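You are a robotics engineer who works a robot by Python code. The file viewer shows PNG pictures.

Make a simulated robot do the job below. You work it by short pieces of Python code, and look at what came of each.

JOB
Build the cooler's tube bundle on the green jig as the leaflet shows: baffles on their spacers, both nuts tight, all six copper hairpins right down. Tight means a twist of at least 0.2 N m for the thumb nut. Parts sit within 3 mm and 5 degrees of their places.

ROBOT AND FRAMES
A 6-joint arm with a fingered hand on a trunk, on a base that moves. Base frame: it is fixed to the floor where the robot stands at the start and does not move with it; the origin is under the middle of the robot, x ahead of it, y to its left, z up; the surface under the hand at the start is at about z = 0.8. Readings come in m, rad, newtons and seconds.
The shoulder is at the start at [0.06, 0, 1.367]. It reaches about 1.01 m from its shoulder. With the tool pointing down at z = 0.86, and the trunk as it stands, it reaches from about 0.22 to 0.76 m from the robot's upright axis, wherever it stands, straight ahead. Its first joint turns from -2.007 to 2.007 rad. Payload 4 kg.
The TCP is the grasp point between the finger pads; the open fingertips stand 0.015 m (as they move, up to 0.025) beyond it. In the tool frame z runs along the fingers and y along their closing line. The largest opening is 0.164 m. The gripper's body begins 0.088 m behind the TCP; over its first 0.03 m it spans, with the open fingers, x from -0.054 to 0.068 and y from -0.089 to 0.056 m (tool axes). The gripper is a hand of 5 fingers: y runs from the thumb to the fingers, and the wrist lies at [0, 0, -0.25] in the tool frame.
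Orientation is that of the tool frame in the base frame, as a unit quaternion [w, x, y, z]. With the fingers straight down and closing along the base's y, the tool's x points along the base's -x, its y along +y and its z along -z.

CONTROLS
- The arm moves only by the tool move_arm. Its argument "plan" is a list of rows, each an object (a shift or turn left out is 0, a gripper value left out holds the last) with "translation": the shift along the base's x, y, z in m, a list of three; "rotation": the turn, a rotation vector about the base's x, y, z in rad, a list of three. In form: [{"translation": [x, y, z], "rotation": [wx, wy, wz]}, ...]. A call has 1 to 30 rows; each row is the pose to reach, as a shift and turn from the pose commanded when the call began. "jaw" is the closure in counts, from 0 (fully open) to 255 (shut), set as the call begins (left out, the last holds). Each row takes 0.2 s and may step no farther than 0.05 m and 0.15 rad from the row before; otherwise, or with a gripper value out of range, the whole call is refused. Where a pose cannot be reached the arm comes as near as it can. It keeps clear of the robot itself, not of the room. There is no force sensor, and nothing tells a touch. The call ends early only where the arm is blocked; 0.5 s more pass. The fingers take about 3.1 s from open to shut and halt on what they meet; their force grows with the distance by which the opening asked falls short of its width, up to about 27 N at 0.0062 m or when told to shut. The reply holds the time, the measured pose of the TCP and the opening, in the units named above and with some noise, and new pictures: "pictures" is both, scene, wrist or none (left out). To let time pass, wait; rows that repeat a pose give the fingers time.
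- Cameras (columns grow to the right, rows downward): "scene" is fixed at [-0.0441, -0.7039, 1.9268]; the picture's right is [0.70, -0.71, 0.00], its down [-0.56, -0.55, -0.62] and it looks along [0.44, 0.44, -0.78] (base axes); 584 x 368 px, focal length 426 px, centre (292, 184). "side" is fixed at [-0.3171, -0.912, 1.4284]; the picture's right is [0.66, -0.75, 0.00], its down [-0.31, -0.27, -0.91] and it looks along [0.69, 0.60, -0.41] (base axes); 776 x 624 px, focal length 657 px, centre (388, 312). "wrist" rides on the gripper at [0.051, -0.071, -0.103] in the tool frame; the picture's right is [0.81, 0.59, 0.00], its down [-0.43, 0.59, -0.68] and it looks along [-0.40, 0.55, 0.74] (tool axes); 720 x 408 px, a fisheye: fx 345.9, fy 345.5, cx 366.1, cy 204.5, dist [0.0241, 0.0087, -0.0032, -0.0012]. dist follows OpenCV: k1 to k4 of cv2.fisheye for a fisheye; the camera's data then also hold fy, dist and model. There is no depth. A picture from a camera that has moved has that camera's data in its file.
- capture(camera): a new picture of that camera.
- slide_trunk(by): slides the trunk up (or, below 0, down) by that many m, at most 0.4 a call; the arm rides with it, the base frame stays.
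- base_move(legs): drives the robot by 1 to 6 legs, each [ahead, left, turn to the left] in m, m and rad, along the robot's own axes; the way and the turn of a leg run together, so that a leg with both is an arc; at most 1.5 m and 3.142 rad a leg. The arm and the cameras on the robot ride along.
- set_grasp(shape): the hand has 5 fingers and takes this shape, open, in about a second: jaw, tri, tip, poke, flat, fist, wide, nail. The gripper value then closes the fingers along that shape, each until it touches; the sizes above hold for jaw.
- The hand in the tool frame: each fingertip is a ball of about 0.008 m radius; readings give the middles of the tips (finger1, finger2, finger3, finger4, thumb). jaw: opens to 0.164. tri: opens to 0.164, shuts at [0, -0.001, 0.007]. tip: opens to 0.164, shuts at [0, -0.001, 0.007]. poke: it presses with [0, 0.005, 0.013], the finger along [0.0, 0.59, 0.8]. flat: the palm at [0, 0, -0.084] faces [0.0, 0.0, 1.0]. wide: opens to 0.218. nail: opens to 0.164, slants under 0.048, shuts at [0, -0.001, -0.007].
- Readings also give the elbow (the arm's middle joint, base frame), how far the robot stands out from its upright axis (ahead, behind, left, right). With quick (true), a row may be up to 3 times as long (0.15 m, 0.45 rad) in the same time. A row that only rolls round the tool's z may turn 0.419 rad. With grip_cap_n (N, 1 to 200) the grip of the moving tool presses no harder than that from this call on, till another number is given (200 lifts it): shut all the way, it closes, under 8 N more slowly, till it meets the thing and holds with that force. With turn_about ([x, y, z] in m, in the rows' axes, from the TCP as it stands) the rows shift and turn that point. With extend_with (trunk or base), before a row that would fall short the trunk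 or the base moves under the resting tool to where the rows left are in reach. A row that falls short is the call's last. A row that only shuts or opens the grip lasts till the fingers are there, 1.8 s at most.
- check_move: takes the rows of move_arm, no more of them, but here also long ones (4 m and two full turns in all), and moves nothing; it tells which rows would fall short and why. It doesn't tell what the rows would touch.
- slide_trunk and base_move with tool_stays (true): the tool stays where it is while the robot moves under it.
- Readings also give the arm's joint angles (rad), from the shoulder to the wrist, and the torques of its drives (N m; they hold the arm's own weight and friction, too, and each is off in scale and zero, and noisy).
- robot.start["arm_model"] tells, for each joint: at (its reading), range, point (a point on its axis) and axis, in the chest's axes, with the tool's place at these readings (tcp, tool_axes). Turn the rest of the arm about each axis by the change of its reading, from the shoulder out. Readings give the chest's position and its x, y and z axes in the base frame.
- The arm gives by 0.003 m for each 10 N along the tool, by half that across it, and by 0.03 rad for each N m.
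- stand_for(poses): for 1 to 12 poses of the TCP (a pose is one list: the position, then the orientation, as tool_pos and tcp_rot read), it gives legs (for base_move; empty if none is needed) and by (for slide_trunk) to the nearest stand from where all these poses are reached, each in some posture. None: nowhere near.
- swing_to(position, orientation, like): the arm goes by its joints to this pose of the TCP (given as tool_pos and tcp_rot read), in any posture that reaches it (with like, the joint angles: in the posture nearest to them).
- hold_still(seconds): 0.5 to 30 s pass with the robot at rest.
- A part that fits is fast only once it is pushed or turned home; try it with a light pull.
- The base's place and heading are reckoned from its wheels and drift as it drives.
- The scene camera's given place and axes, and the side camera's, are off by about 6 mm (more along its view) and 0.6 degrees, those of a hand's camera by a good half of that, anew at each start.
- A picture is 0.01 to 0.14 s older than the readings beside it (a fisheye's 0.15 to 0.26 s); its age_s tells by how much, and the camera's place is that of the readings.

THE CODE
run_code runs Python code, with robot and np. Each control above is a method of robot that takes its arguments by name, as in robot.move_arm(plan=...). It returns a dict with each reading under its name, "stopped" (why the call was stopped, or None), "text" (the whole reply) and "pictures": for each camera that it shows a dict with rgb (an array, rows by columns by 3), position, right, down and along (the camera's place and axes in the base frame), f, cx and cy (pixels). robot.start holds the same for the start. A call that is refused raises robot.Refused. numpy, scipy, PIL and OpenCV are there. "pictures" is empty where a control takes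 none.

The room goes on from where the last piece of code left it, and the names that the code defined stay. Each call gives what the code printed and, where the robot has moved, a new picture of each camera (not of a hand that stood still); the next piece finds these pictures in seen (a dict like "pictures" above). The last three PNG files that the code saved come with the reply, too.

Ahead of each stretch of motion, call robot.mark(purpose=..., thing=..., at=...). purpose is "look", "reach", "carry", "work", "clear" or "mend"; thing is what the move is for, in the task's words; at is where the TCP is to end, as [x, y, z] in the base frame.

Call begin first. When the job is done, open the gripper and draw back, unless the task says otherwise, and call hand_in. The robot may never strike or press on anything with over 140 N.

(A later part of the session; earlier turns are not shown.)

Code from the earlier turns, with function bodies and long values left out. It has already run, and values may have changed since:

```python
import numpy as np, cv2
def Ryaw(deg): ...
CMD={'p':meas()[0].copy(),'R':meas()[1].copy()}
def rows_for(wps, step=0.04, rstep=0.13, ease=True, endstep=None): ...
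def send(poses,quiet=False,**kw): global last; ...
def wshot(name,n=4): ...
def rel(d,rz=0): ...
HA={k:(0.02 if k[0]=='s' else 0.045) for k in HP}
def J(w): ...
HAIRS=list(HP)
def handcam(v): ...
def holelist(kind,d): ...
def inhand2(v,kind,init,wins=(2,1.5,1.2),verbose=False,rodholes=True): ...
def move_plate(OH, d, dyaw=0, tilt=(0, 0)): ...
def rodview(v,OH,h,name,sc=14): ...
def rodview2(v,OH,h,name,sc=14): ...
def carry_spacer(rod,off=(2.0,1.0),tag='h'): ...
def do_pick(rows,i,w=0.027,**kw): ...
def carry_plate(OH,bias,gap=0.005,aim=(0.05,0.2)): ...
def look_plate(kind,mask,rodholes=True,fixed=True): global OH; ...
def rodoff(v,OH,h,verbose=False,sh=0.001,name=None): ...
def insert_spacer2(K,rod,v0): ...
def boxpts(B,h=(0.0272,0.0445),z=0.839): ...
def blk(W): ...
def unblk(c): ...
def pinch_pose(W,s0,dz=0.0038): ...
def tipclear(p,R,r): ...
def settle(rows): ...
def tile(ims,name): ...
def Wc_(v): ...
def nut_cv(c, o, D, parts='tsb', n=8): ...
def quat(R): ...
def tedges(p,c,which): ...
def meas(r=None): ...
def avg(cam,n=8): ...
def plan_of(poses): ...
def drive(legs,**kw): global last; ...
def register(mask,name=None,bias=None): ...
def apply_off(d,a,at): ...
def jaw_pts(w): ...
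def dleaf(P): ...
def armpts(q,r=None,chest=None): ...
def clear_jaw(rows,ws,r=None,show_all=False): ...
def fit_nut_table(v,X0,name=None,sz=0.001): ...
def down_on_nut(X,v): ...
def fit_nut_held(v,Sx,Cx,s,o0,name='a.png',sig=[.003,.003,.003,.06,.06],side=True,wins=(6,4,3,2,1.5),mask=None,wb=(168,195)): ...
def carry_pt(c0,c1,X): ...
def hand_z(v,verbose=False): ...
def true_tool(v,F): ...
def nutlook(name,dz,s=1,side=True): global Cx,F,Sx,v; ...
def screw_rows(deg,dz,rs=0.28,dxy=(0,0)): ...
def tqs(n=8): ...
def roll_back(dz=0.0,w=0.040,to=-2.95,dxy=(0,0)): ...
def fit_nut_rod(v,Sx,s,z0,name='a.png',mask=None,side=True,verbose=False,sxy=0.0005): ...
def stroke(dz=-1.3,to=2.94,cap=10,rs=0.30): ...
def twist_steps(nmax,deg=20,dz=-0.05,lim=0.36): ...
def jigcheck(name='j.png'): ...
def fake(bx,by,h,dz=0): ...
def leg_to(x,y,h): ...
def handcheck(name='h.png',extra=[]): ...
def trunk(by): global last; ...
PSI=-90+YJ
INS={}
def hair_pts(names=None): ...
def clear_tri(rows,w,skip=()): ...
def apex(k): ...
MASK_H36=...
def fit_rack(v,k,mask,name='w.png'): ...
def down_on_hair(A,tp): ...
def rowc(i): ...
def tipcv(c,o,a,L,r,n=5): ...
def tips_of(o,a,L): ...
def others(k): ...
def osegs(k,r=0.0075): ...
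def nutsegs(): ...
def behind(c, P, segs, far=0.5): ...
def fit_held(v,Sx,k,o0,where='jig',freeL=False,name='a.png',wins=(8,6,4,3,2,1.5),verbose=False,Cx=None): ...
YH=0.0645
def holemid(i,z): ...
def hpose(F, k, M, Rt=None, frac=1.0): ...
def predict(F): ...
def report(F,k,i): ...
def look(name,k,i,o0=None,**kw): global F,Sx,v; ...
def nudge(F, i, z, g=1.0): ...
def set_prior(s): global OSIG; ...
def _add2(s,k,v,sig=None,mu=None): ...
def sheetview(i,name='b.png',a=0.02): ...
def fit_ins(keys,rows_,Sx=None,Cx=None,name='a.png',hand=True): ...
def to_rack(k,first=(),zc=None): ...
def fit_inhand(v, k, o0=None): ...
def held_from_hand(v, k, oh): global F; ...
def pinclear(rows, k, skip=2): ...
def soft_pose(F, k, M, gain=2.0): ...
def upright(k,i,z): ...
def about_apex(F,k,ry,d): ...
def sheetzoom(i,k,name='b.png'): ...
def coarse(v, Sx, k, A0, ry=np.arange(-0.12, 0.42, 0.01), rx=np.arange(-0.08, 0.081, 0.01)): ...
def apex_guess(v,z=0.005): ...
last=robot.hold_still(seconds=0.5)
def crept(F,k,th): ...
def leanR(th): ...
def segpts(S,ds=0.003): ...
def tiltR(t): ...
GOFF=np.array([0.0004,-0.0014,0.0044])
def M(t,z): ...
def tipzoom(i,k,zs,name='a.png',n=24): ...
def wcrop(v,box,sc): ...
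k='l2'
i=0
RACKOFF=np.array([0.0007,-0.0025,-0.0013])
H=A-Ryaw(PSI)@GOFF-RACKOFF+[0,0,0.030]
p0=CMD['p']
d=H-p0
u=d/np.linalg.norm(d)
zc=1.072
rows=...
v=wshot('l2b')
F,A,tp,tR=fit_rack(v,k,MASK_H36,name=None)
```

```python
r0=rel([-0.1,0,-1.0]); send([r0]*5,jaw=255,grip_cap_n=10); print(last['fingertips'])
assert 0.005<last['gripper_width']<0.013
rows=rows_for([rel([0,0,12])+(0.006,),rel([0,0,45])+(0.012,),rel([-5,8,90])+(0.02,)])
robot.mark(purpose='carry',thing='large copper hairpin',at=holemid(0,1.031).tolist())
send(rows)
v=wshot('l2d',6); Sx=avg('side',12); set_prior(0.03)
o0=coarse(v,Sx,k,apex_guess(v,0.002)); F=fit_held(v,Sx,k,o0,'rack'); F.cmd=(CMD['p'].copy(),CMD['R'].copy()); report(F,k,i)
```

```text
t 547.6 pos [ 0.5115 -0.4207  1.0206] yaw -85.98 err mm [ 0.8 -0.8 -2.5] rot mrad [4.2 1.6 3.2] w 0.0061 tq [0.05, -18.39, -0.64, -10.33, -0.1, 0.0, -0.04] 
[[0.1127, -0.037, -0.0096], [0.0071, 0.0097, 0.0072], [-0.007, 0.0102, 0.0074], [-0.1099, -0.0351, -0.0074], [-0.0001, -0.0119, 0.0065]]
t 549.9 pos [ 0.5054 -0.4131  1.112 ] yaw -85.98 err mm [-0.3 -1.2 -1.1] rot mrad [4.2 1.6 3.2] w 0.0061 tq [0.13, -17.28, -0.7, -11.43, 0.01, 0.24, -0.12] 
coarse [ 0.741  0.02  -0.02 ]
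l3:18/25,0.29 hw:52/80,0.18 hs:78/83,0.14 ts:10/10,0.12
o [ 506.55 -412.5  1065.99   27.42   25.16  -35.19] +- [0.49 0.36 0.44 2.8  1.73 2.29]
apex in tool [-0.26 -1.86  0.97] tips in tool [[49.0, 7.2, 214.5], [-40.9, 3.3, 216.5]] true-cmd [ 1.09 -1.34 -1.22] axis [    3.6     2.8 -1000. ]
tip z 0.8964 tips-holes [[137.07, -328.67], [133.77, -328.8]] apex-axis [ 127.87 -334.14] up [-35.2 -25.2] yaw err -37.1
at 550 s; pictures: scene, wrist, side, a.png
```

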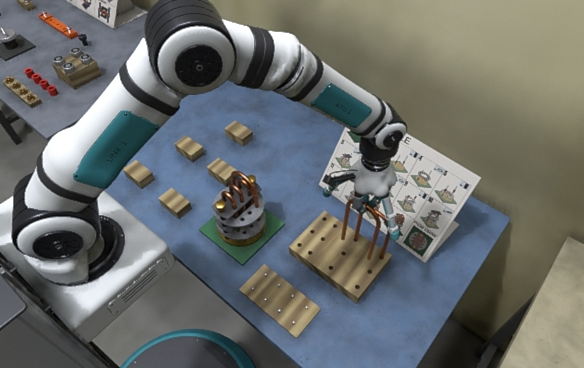

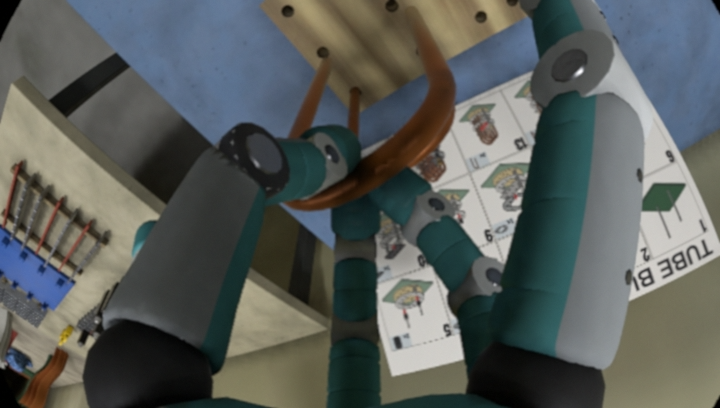

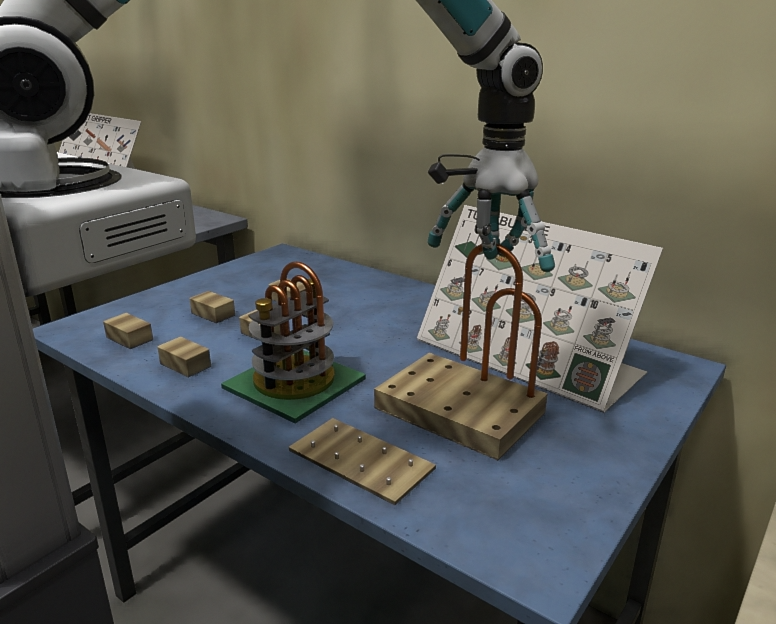

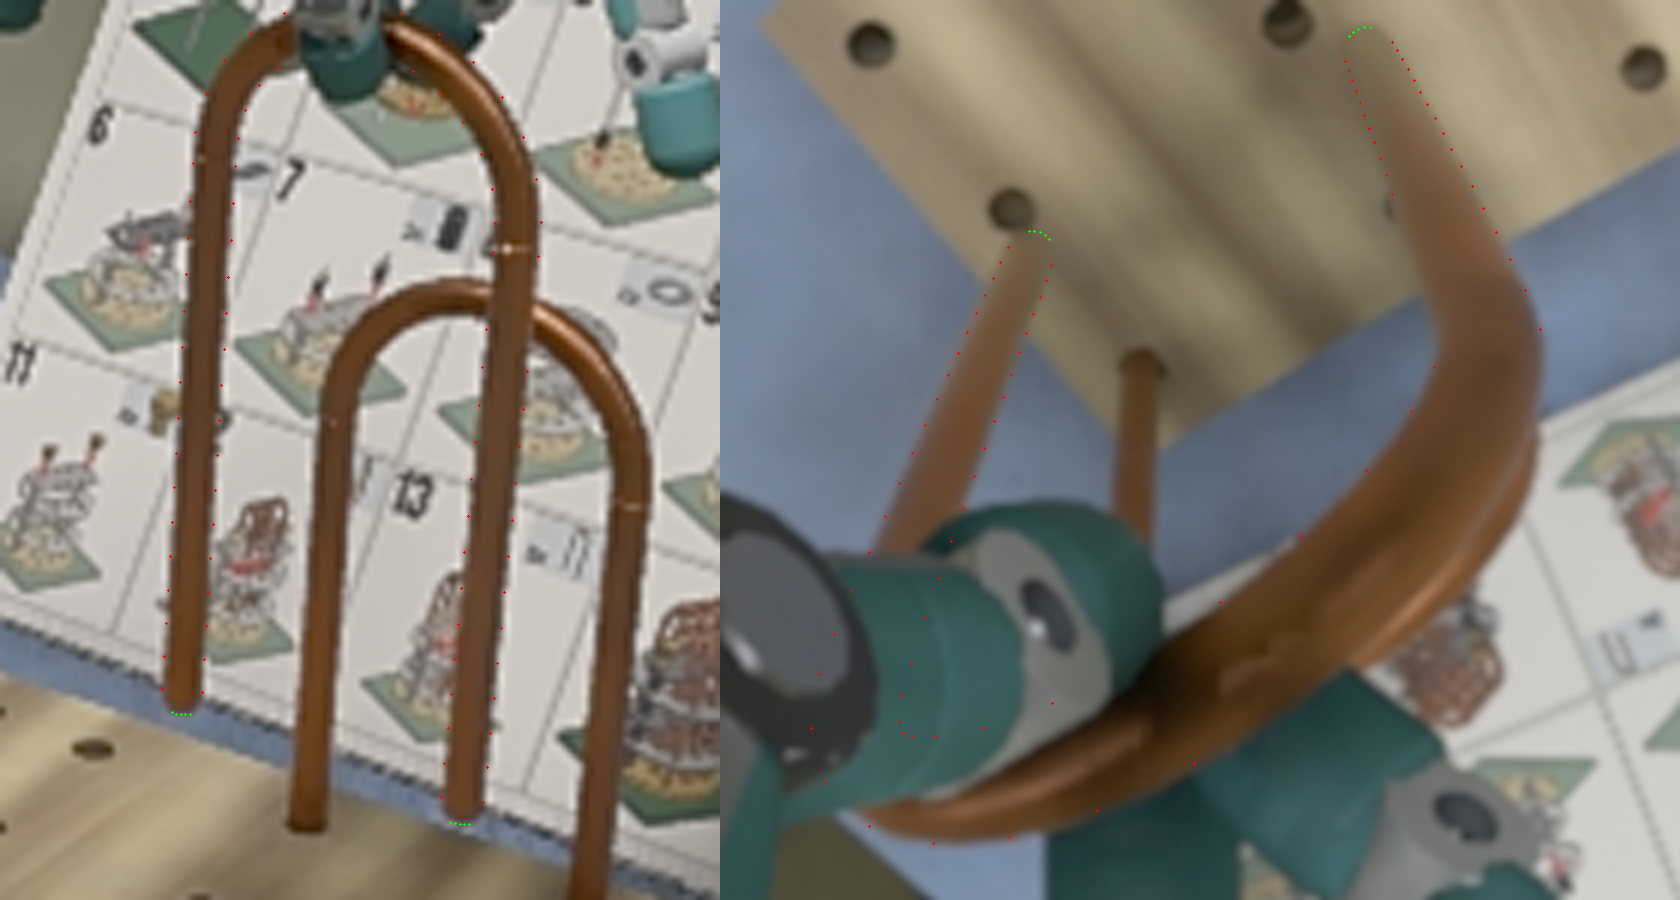

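```python
Hm=holemid(i,0); M0=tips_of(F.par['o'],HA[k],F.par['L'][0]).mean(0)
def M(t,z,tx=None):
    tx=t if tx is None else tx
    return np.array([M0[0]+(Hm[0]-0.002-M0[0])*tx,M0[1]+(Hm[1]-M0[1])*t,z])
wps=[hpose(F,k,M(0.08,0.935,0.12),frac=0.2),hpose(F,k,M(0.3,0.998,0.45),frac=0.5),hpose(F,k,M(0.55,1.032,0.8),frac=0.8),hpose(F,k,M(0.75,1.04,0.97)),hpose(F,k,M(0.96,1.036,1))+(0.024,),hpose(F,k,M(1,1.015))+(0.014,)]
rows=settle(rows_for(wps,step=0.03,rstep=0.05)); print(len(rows)); pinclear(rows,k)
send(rows)
set_prior(0.03); v=wshot('l2e',6); Sx=avg('side',12); o0=predict(F); o1=coarse(v,Sx,k,apex_guess(v,0.001)); print(o0,o1)
look('l2e',k,i,o0=o1)
```

```text
19
pin {'hair': (23.4, 18), 'nuts': (60.6, 18), 'stack': (58.3, 18), 'leaf': (191.9, 0)}
t 554.6 pos [ 0.3759 -0.0796  1.2305] yaw -84.10 err mm [-0.  -1.9 -1.3] rot mrad [ 7.6  1.6 -1.5] w 0.0058 tq [0.69, -9.55, -0.32, -12.01, -0.1, 0.27, -0.05] 
coarse [ 0.629 -0.    -0.01 ]
[ 0.3751 -0.0795  1.1847  0.0645  0.     -0.    ] [ 0.3758 -0.0796  1.1835  0.0645  0.0006 -0.01  ]
ringh:32/32,0.12 ringr:19/19,0.08 striph:28/28,0.17 stripr:8/9,0.51 jig:12/13,0.15 l3:18/60,1.00 hw:58/79,0.19 hs:77/78,0.11 ts:5/5,0.13
o [ 373.62  -80.38 1183.55   67.38   -4.21  -14.74] +- [0.35 0.37 0.41 2.08 1.75 1.71]
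apex in tool [ 0.09 -2.14  0.74] tips in tool [[46.5, 11.3, 214.8], [-43.4, 8.1, 215.6]] true-cmd [-0.75 -2.37 -2.62] axis [ -39.4  -16.6 -999.1]
tip z 1.0138 tips-holes [[-1.11, -1.61], [-0.85, -1.59]] apex-axis [-4.15 -0.69] up [-14.7   4.2] yaw err 2.9
at 555 s; pictures: scene, wrist, side, a.png
```

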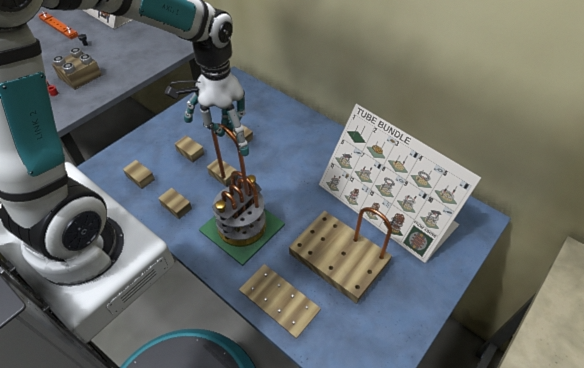

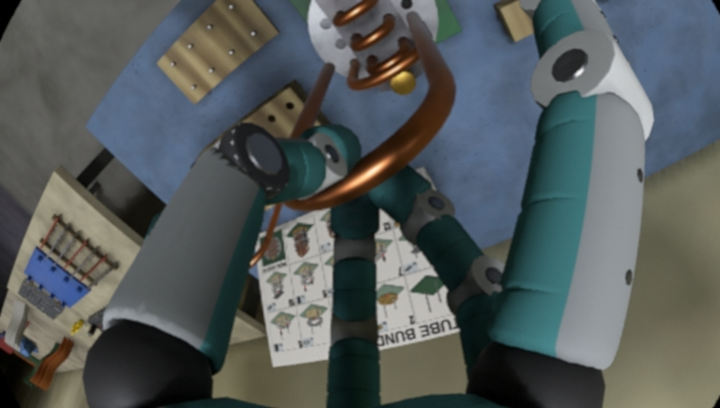

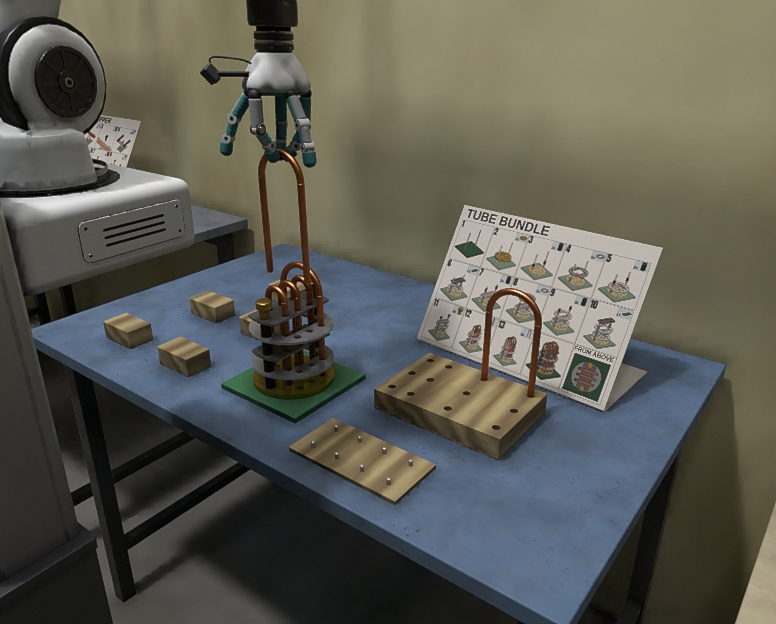

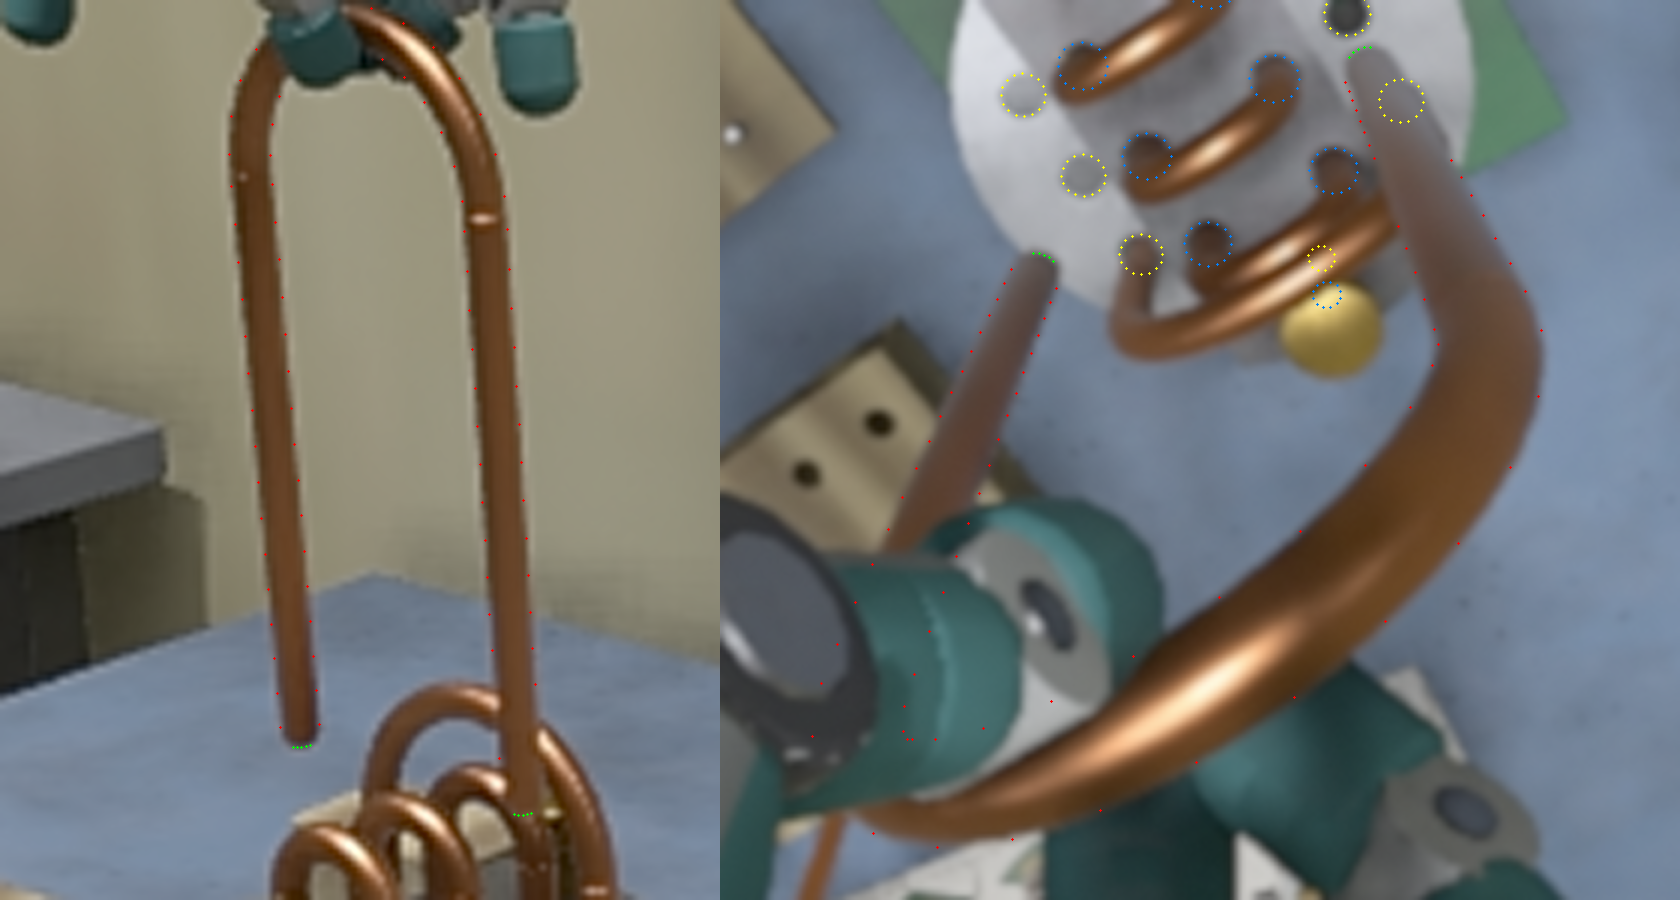

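```python
Fc=crept(F,k,-0.009)
rows=settle(rows_for([hpose(Fc,k,holemid(i,0.96)+[-0.0003,-0.0004,0],frac=0.8),hpose(Fc,k,holemid(i,0.9268)+[-0.0003,-0.0003,0])+(0.013,)],step=0.02,rstep=0.015)); print(len(rows))
send(rows)
set_prior(0.02); look('l2f',k,i,o0=upright(k,i,0.9268))
```

```text
9
t 556.4 pos [ 0.3807 -0.0799  1.1434] yaw -84.10 err mm [ 0.9 -2.6 -1.4] rot mrad [9.8 2.2 0.9] w 0.0058 tq [0.93, -11.08, -0.64, -9.24, 0.02, 0.16, -0.15] 
ringh:10/10,0.07 ringr:23/23,0.15 striph:34/34,0.11 stripr:6/6,0.15 jig:17/17,0.25 l3:26/68,1.09 hw:52/74,0.15 hs:58/60,0.14
o [ 376.47  -79.49 1097.21   65.59   -4.32   11.03] +- [0.27 0.24 0.43 2.67 1.72 1.94]
apex in tool [ 0.14 -1.98  1.07] tips in tool [[45.7, 10.7, 215.4], [-44.3, 7.3, 215.8]] true-cmd [-0.71 -1.93 -1.69] axis [ -61.6  -12.1 -998. ]
tip z 0.9274 tips-holes [[-2.55, -0.73], [-2.45, -0.72]] apex-axis [-0.13  0.2 ] up [11.   4.3] yaw err 1.1
at 556 s; pictures: scene, wrist, side, a.png
```

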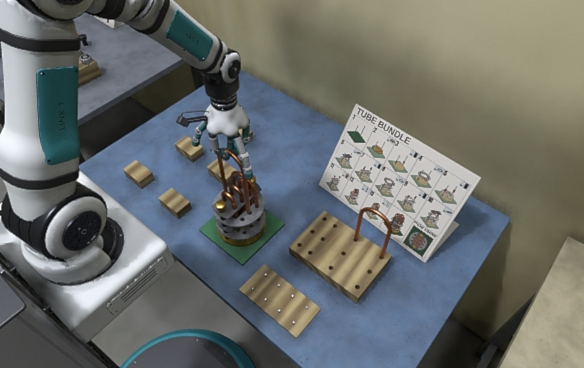

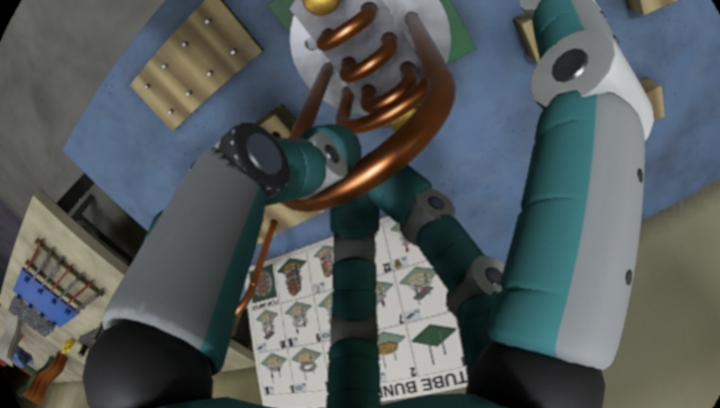

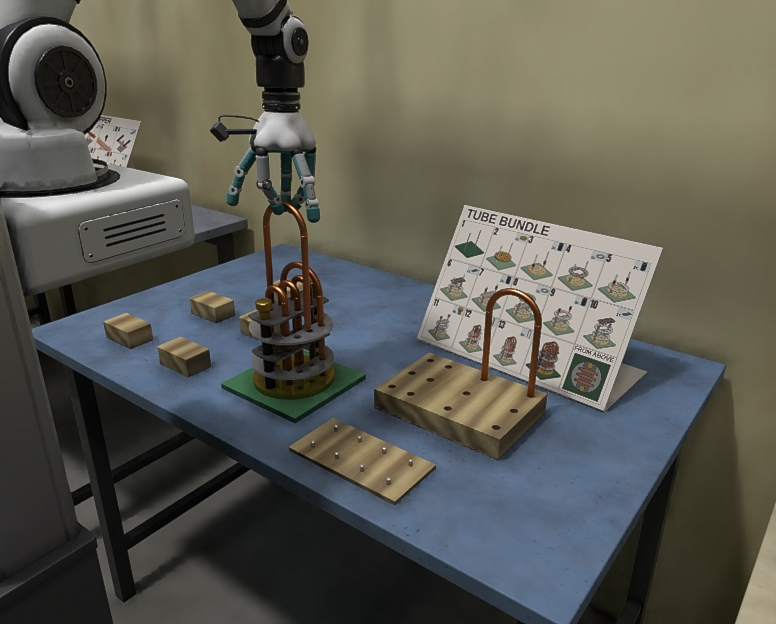

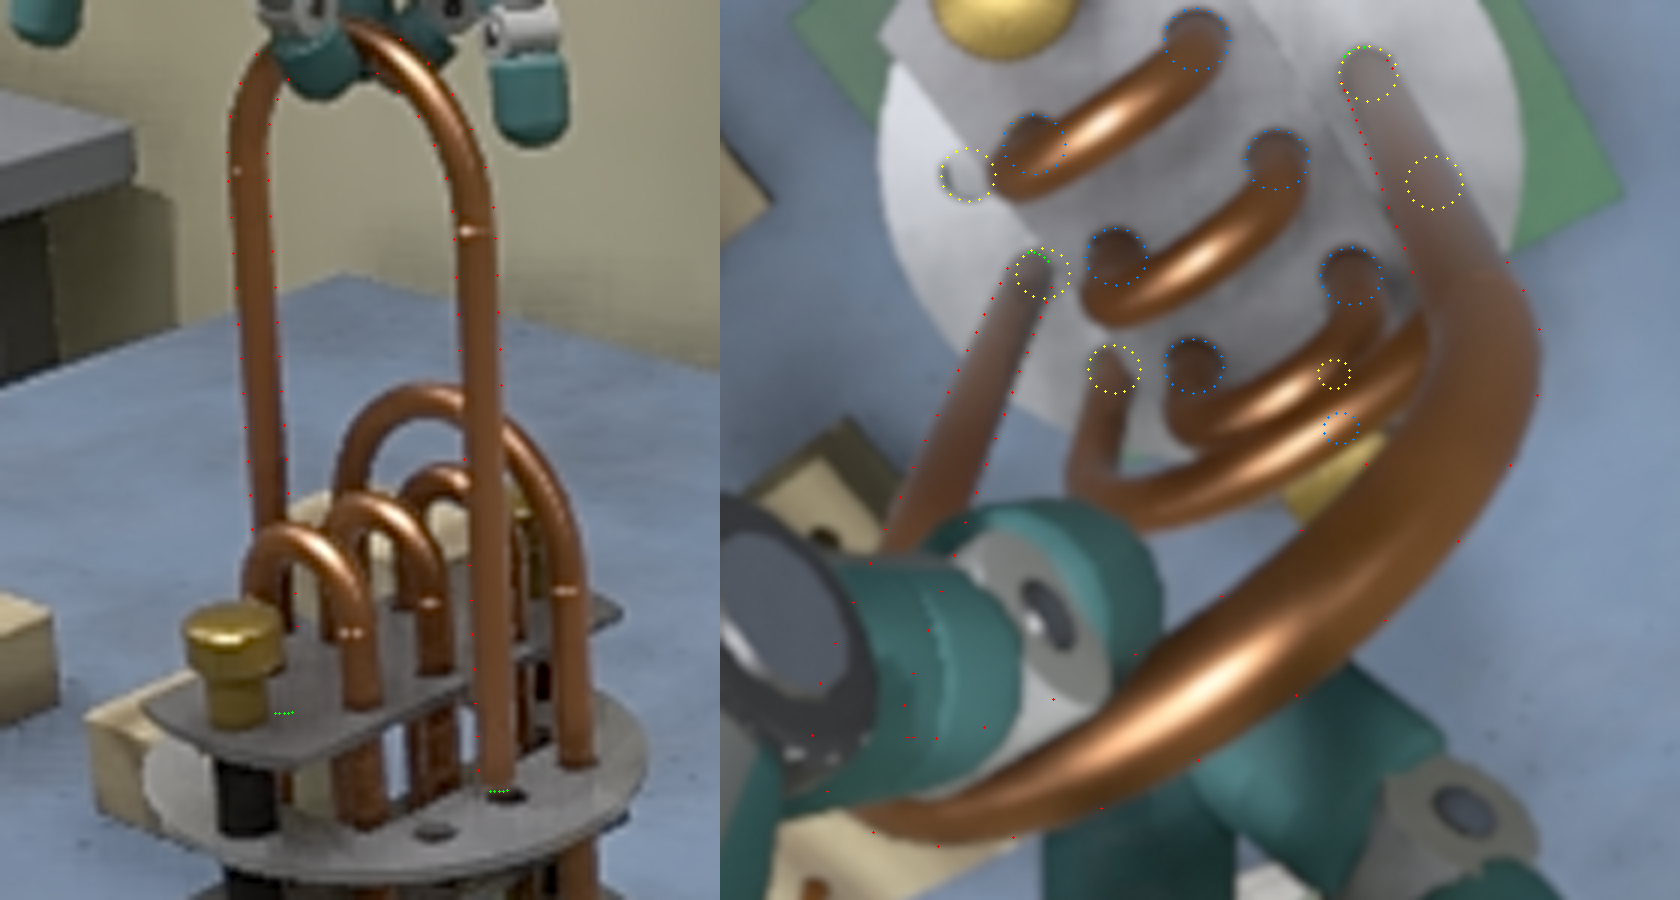

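```python
rows=settle([about_apex(F,k,-6,[0.2,0.2,-1.0]),about_apex(F,k,-10,[0.3,0.3,-2.0])])
send(rows)
set_prior(0.02); look('l2g',k,i)
```

```text
t 557.3 pos [ 0.3812 -0.0777  1.1411] yaw -84.10 err mm [ 1.1 -0.7 -1.8] rot mrad [6.9 0.8 1.1] w 0.0058 tq [-0.01, -11.31, -0.84, -10.0, -0.07, 0.33, 0.02] 
ringh:10/10,0.08 ringr:23/23,0.12 striph:33/34,0.18 stripr:6/6,0.16 jig:15/16,0.25 l3:24/68,0.93 hw:51/73,0.18 hs:56/58,0.12
o [ 376.95  -79.17 1095.26   66.45   -8.43   17.38] +- [0.27 0.26 0.42 2.66 1.73 1.94]
apex in tool [ 0.17 -1.7   0.88] tips in tool [[45.5, 7.3, 215.4], [-44.4, 4.0, 215.7]] true-cmd [-0.53 -1.78 -1.81] axis [ -51.1  -13.7 -998.6]
tip z 0.9255 tips-holes [[-3.19, -1.1], [-3.01, -1.09]] apex-axis [0.64 0.71] up [17.4  8.4] yaw err 2.0
at 557 s; pictures: scene, wrist, side, a.png
```

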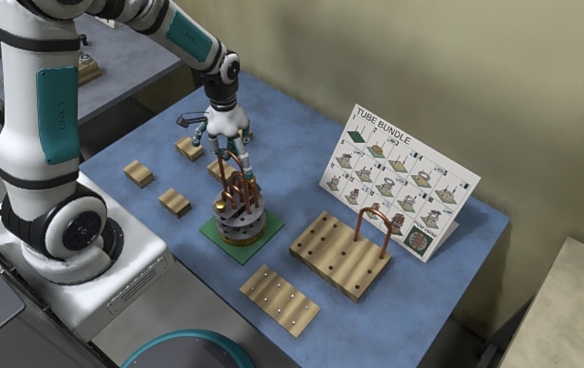

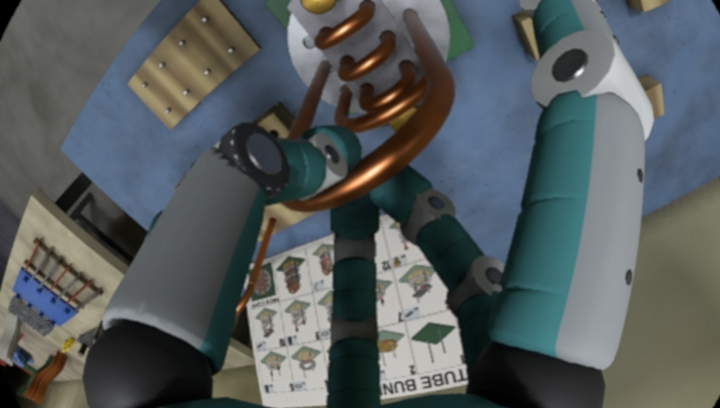

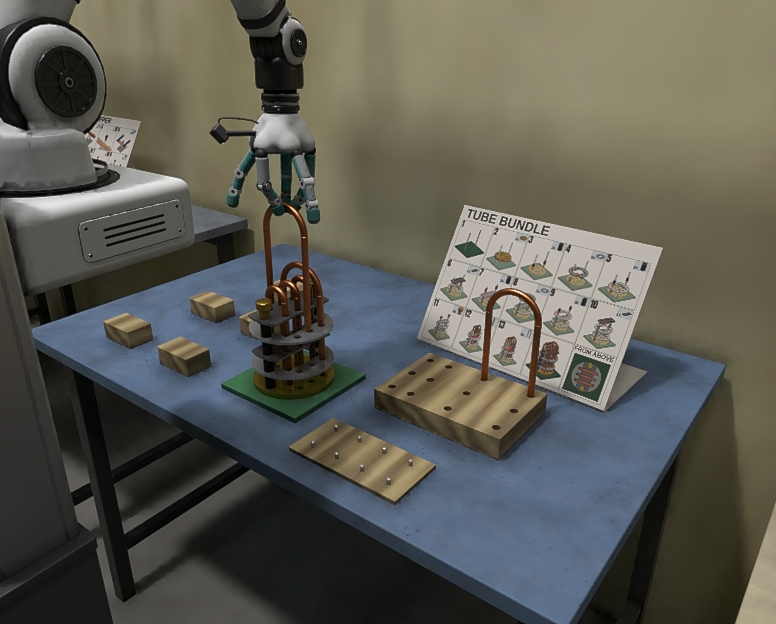

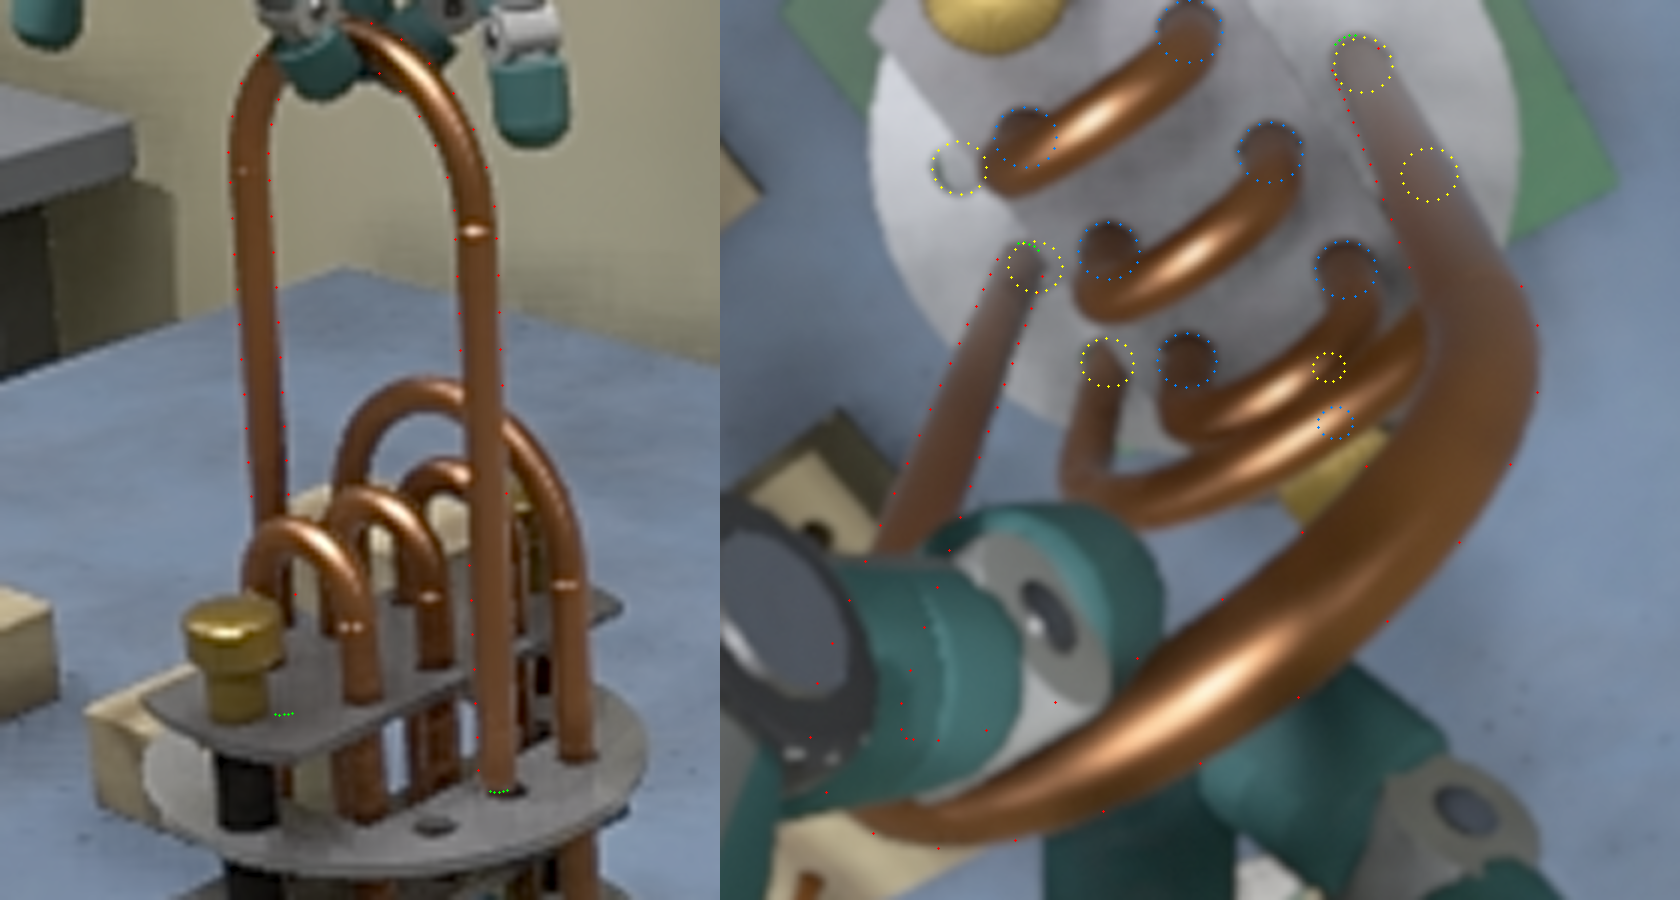

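```python
p1,R1=about_apex(F,k,-8,[1.3,0.6,-0.7])
rows=settle([(p1,R1)])
send(rows)
set_prior(0.02); look('l2h',k,i)
```

```text
t 558.0 pos [ 0.3816 -0.077   1.1394] yaw -84.10 err mm [ 0.2 -0.6 -2.8] rot mrad [5.  7.3 1.2] w 0.0058 tq [0.16, -12.08, -0.2, -9.08, -0.05, 0.19, -0.04] 
ringh:11/11,0.10 ringr:22/23,0.17 striph:32/33,0.31 stripr:7/7,0.23 jig:14/16,0.15 l3:25/68,0.86 hw:51/74,0.18 hs:57/58,0.29
o [ 378.3   -78.56 1092.91   81.13   -9.8    14.04] +- [0.28 0.26 0.42 3.11 1.9  2.24]
apex in tool [ 0.05 -1.43  1.27] tips in tool [[45.4, 7.1, 215.8], [-44.5, 5.0, 216.1]] true-cmd [-0.89 -1.61 -3.07] axis [ -48.4  -15.2 -998.7]
tip z 0.9231 tips-holes [[-1.93, -0.78], [-0.43, -0.67]] apex-axis [1.83 1.38] up [14.   9.8] yaw err 16.6
at 558 s; pictures: scene, wrist, side, a.png
```

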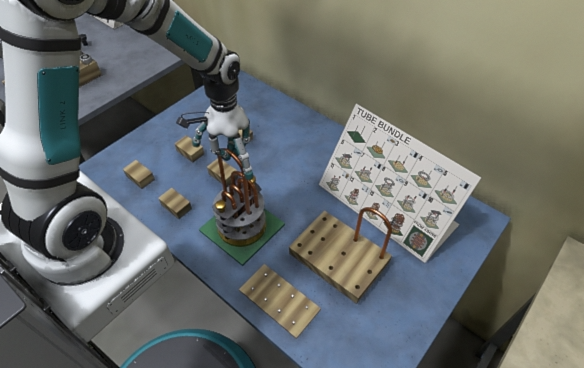

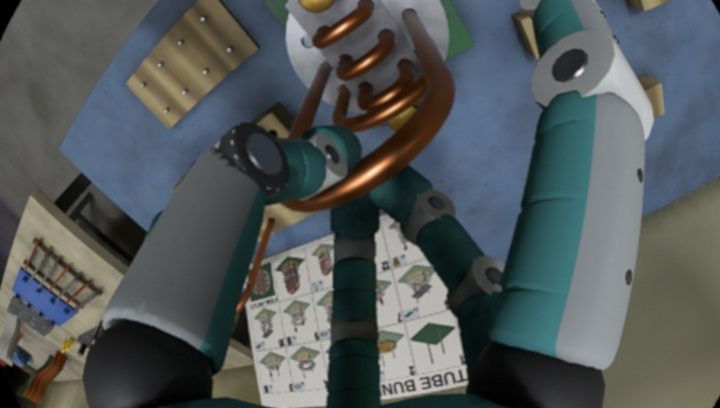

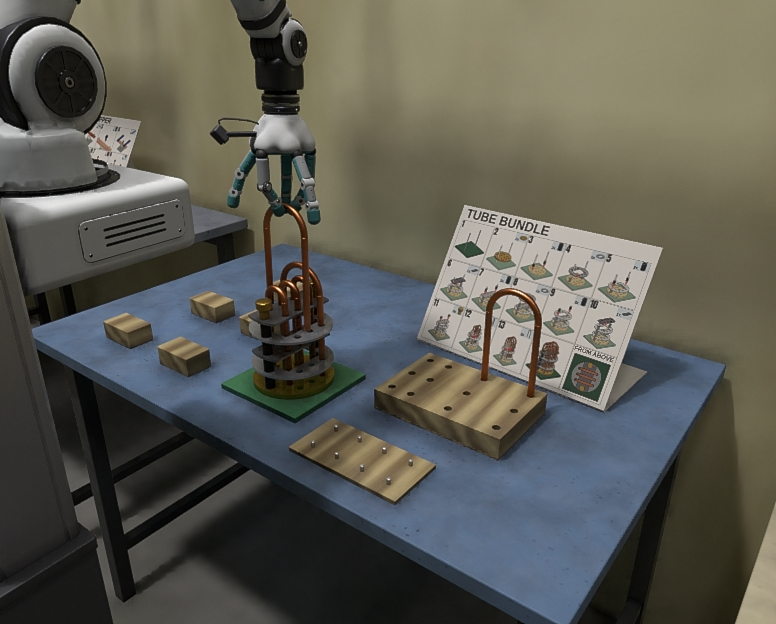

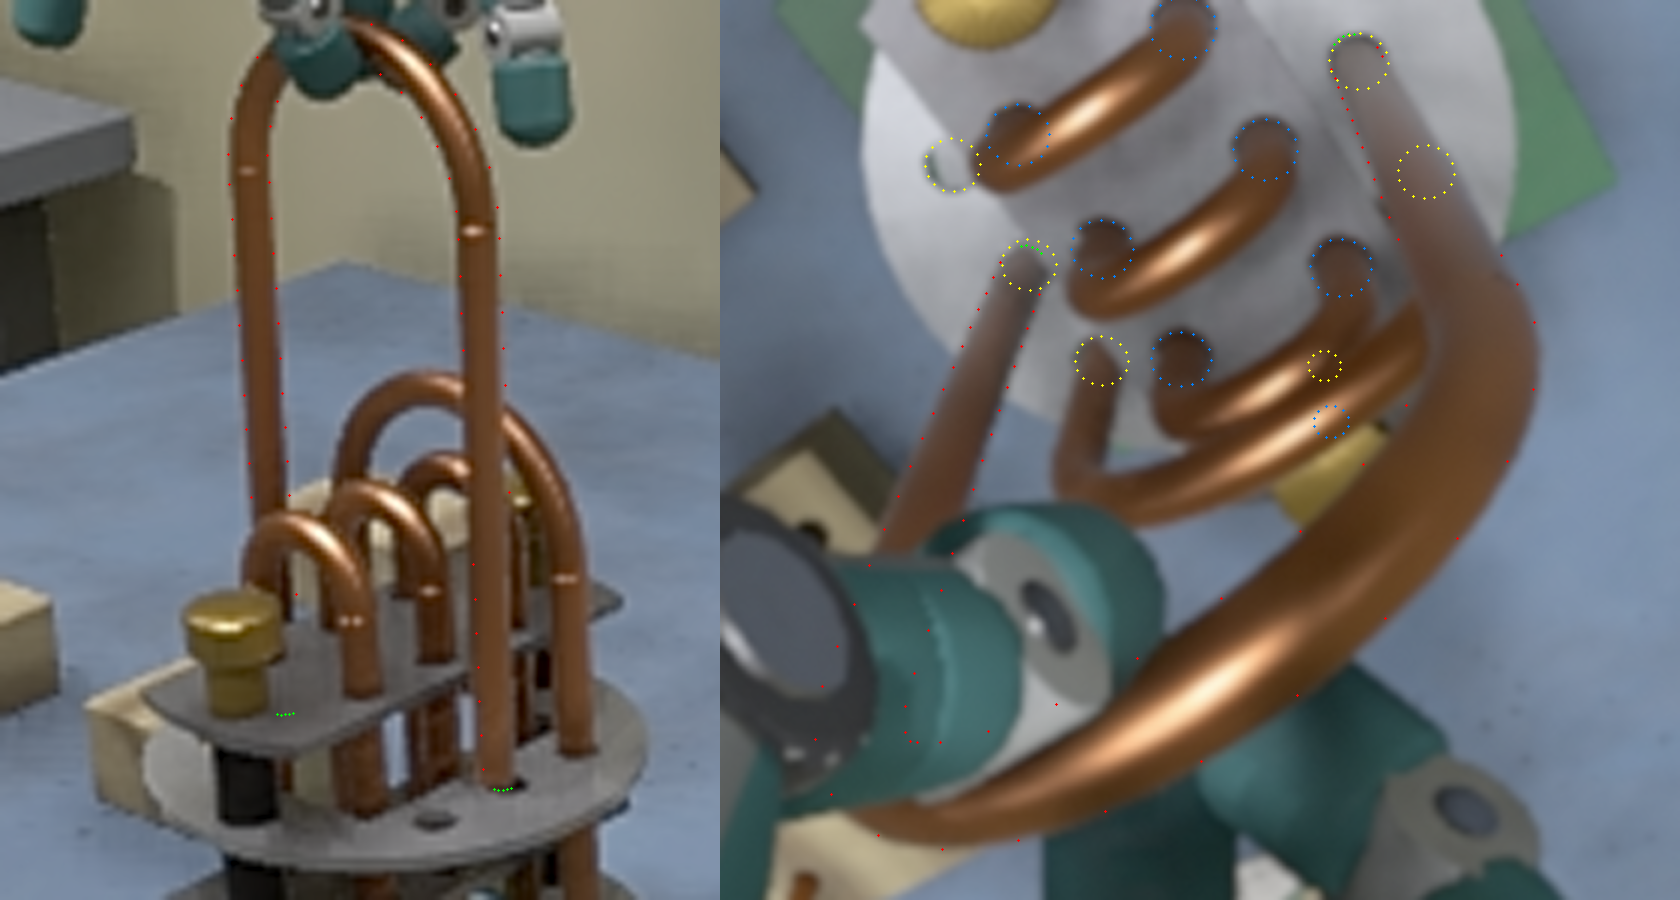

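```python
def look2(name,k,i,o0,**kw):
    global v,Sx,F
    v=wshot(name,12); Sx=avg('side',24); F=fit_held(v,Sx,k,o0,wins=(3,2,1.5,1.5),**kw); F.cmd=(CMD['p'].copy(),CMD['R'].copy()); report(F,k,i)
o0=F.par['o'].copy(); o0[3]=YH; o0[5]+=0.004; o0[2]+=0.001
look2('l2h',k,i,o0); tipzoom(i,k,0.9226,'b.png')
```

```text
ringh:10/10,0.10 ringr:22/23,0.16 striph:32/33,0.26 stripr:7/7,0.19 jig:14/16,0.15 l3:25/68,0.83 hw:49/74,0.23 hs:57/58,0.17
o [ 378.15  -78.66 1093.24   72.65   -0.85   15.18] +- [0.28 0.26 0.42 3.08 1.94 2.  ]
apex in tool [-0.34 -1.71  1.02] tips in tool [[46.9, 7.2, 215.2], [-43.1, 4.4, 216.2]] true-cmd [-0.77 -1.7  -3.01] axis [ -48.8  -14.8 -998.7]
tip z 0.9235 tips-holes [[-1.89, 0.67], [-1.16, 0.72]] apex-axis [1.73 0.88] up [15.2  0.9] yaw err 8.1
at 558 s; pictures: a.png, b.png
```

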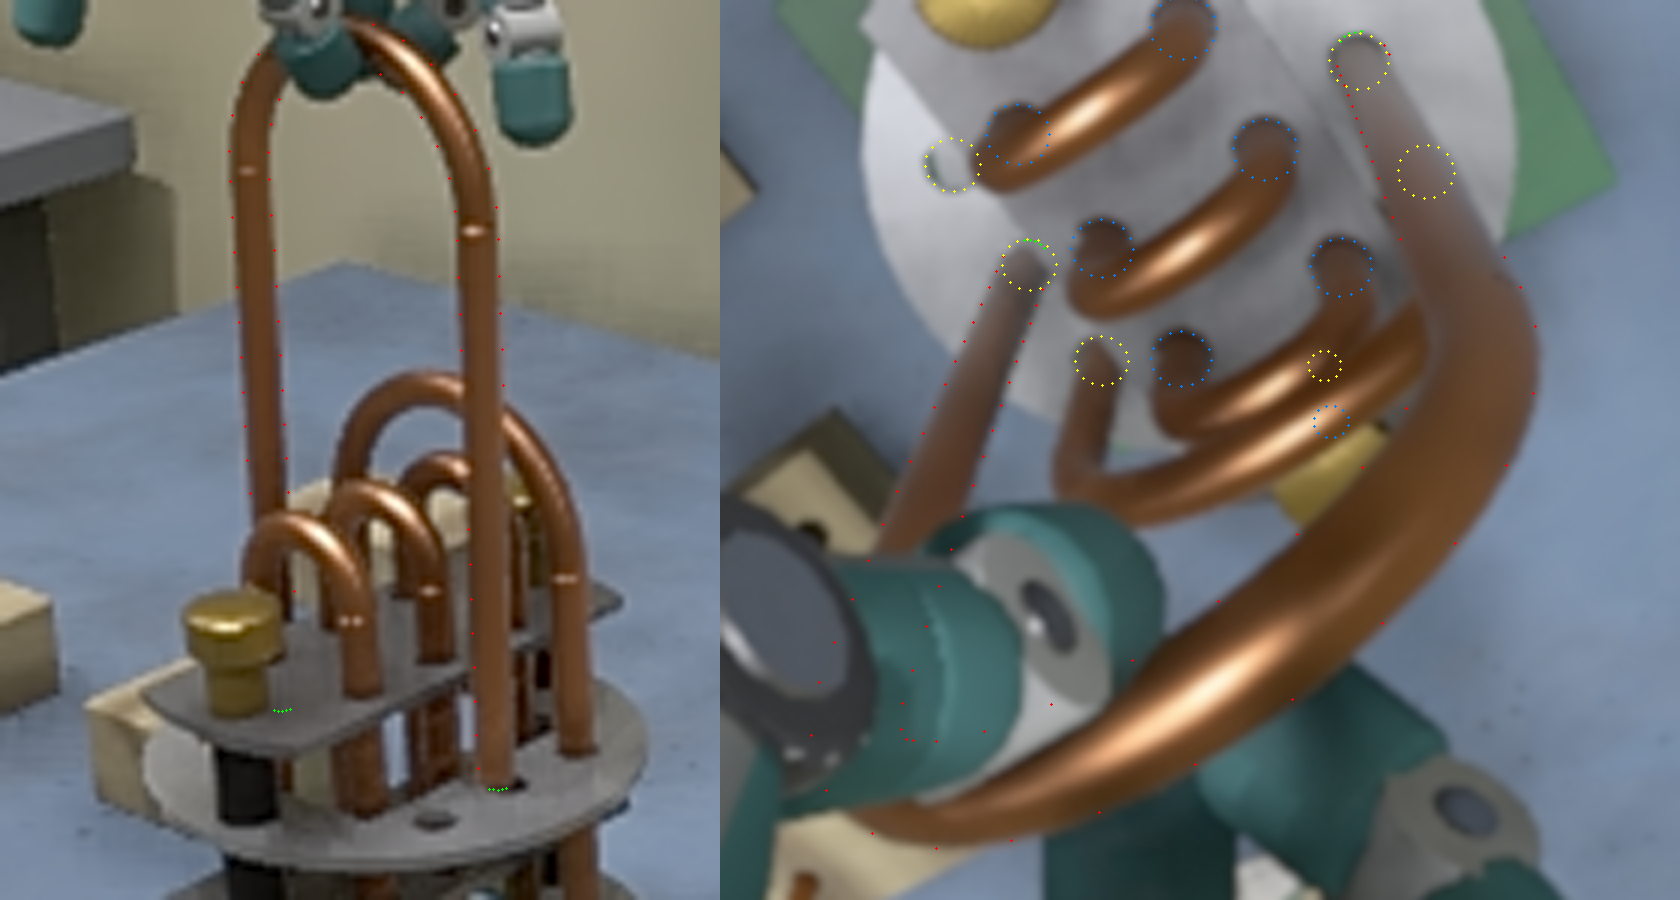

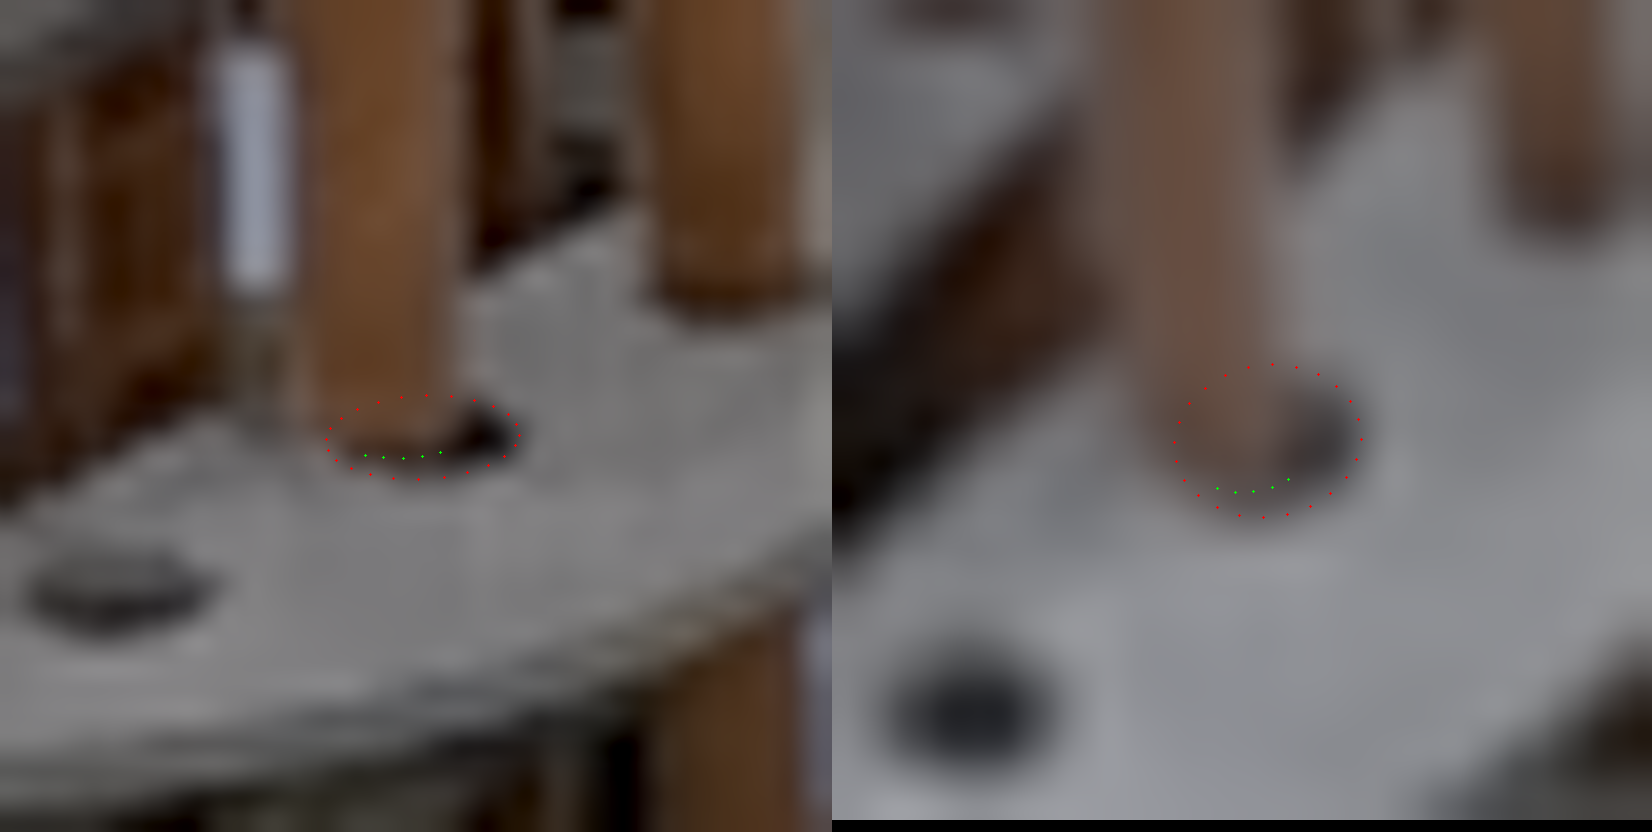

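```python
send(settle([rel([1.7,-0.4,0.0])]))
o0=predict(F); look2('l2i',k,i,o0); tipzoom(i,k,0.9226,'b.png')
```

```text
t 559.0 pos [ 0.3845 -0.0777  1.1415] yaw -84.10 err mm [ 1.4 -0.9 -0.7] rot mrad [6.4 8.8 1.1] w 0.0058 tq [0.2, -11.89, -0.74, -9.96, -0.03, 0.15, -0.02] 
ringh:11/11,0.08 ringr:23/23,0.13 striph:31/32,0.24 stripr:7/7,0.32 jig:14/16,0.28 l3:23/68,0.90 hw:51/74,0.19 hs:57/57,0.11
o [ 380.57  -78.84 1093.86   77.26   -8.07    9.66] +- [0.27 0.27 0.41 2.78 1.75 2.01]
apex in tool [ 0.12 -1.64  1.06] tips in tool [[45.6, 8.5, 215.5], [-44.4, 6.1, 215.8]] true-cmd [-0.31 -1.61 -2.34] axis [ -50.8  -14.6 -998.6]
tip z 0.9241 tips-holes [[1.25, -0.75], [2.4, -0.67]] apex-axis [3.9  1.03] up [9.7 8.1] yaw err 12.8
at 559 s; pictures: scene, wrist, side, a.png, b.png
```

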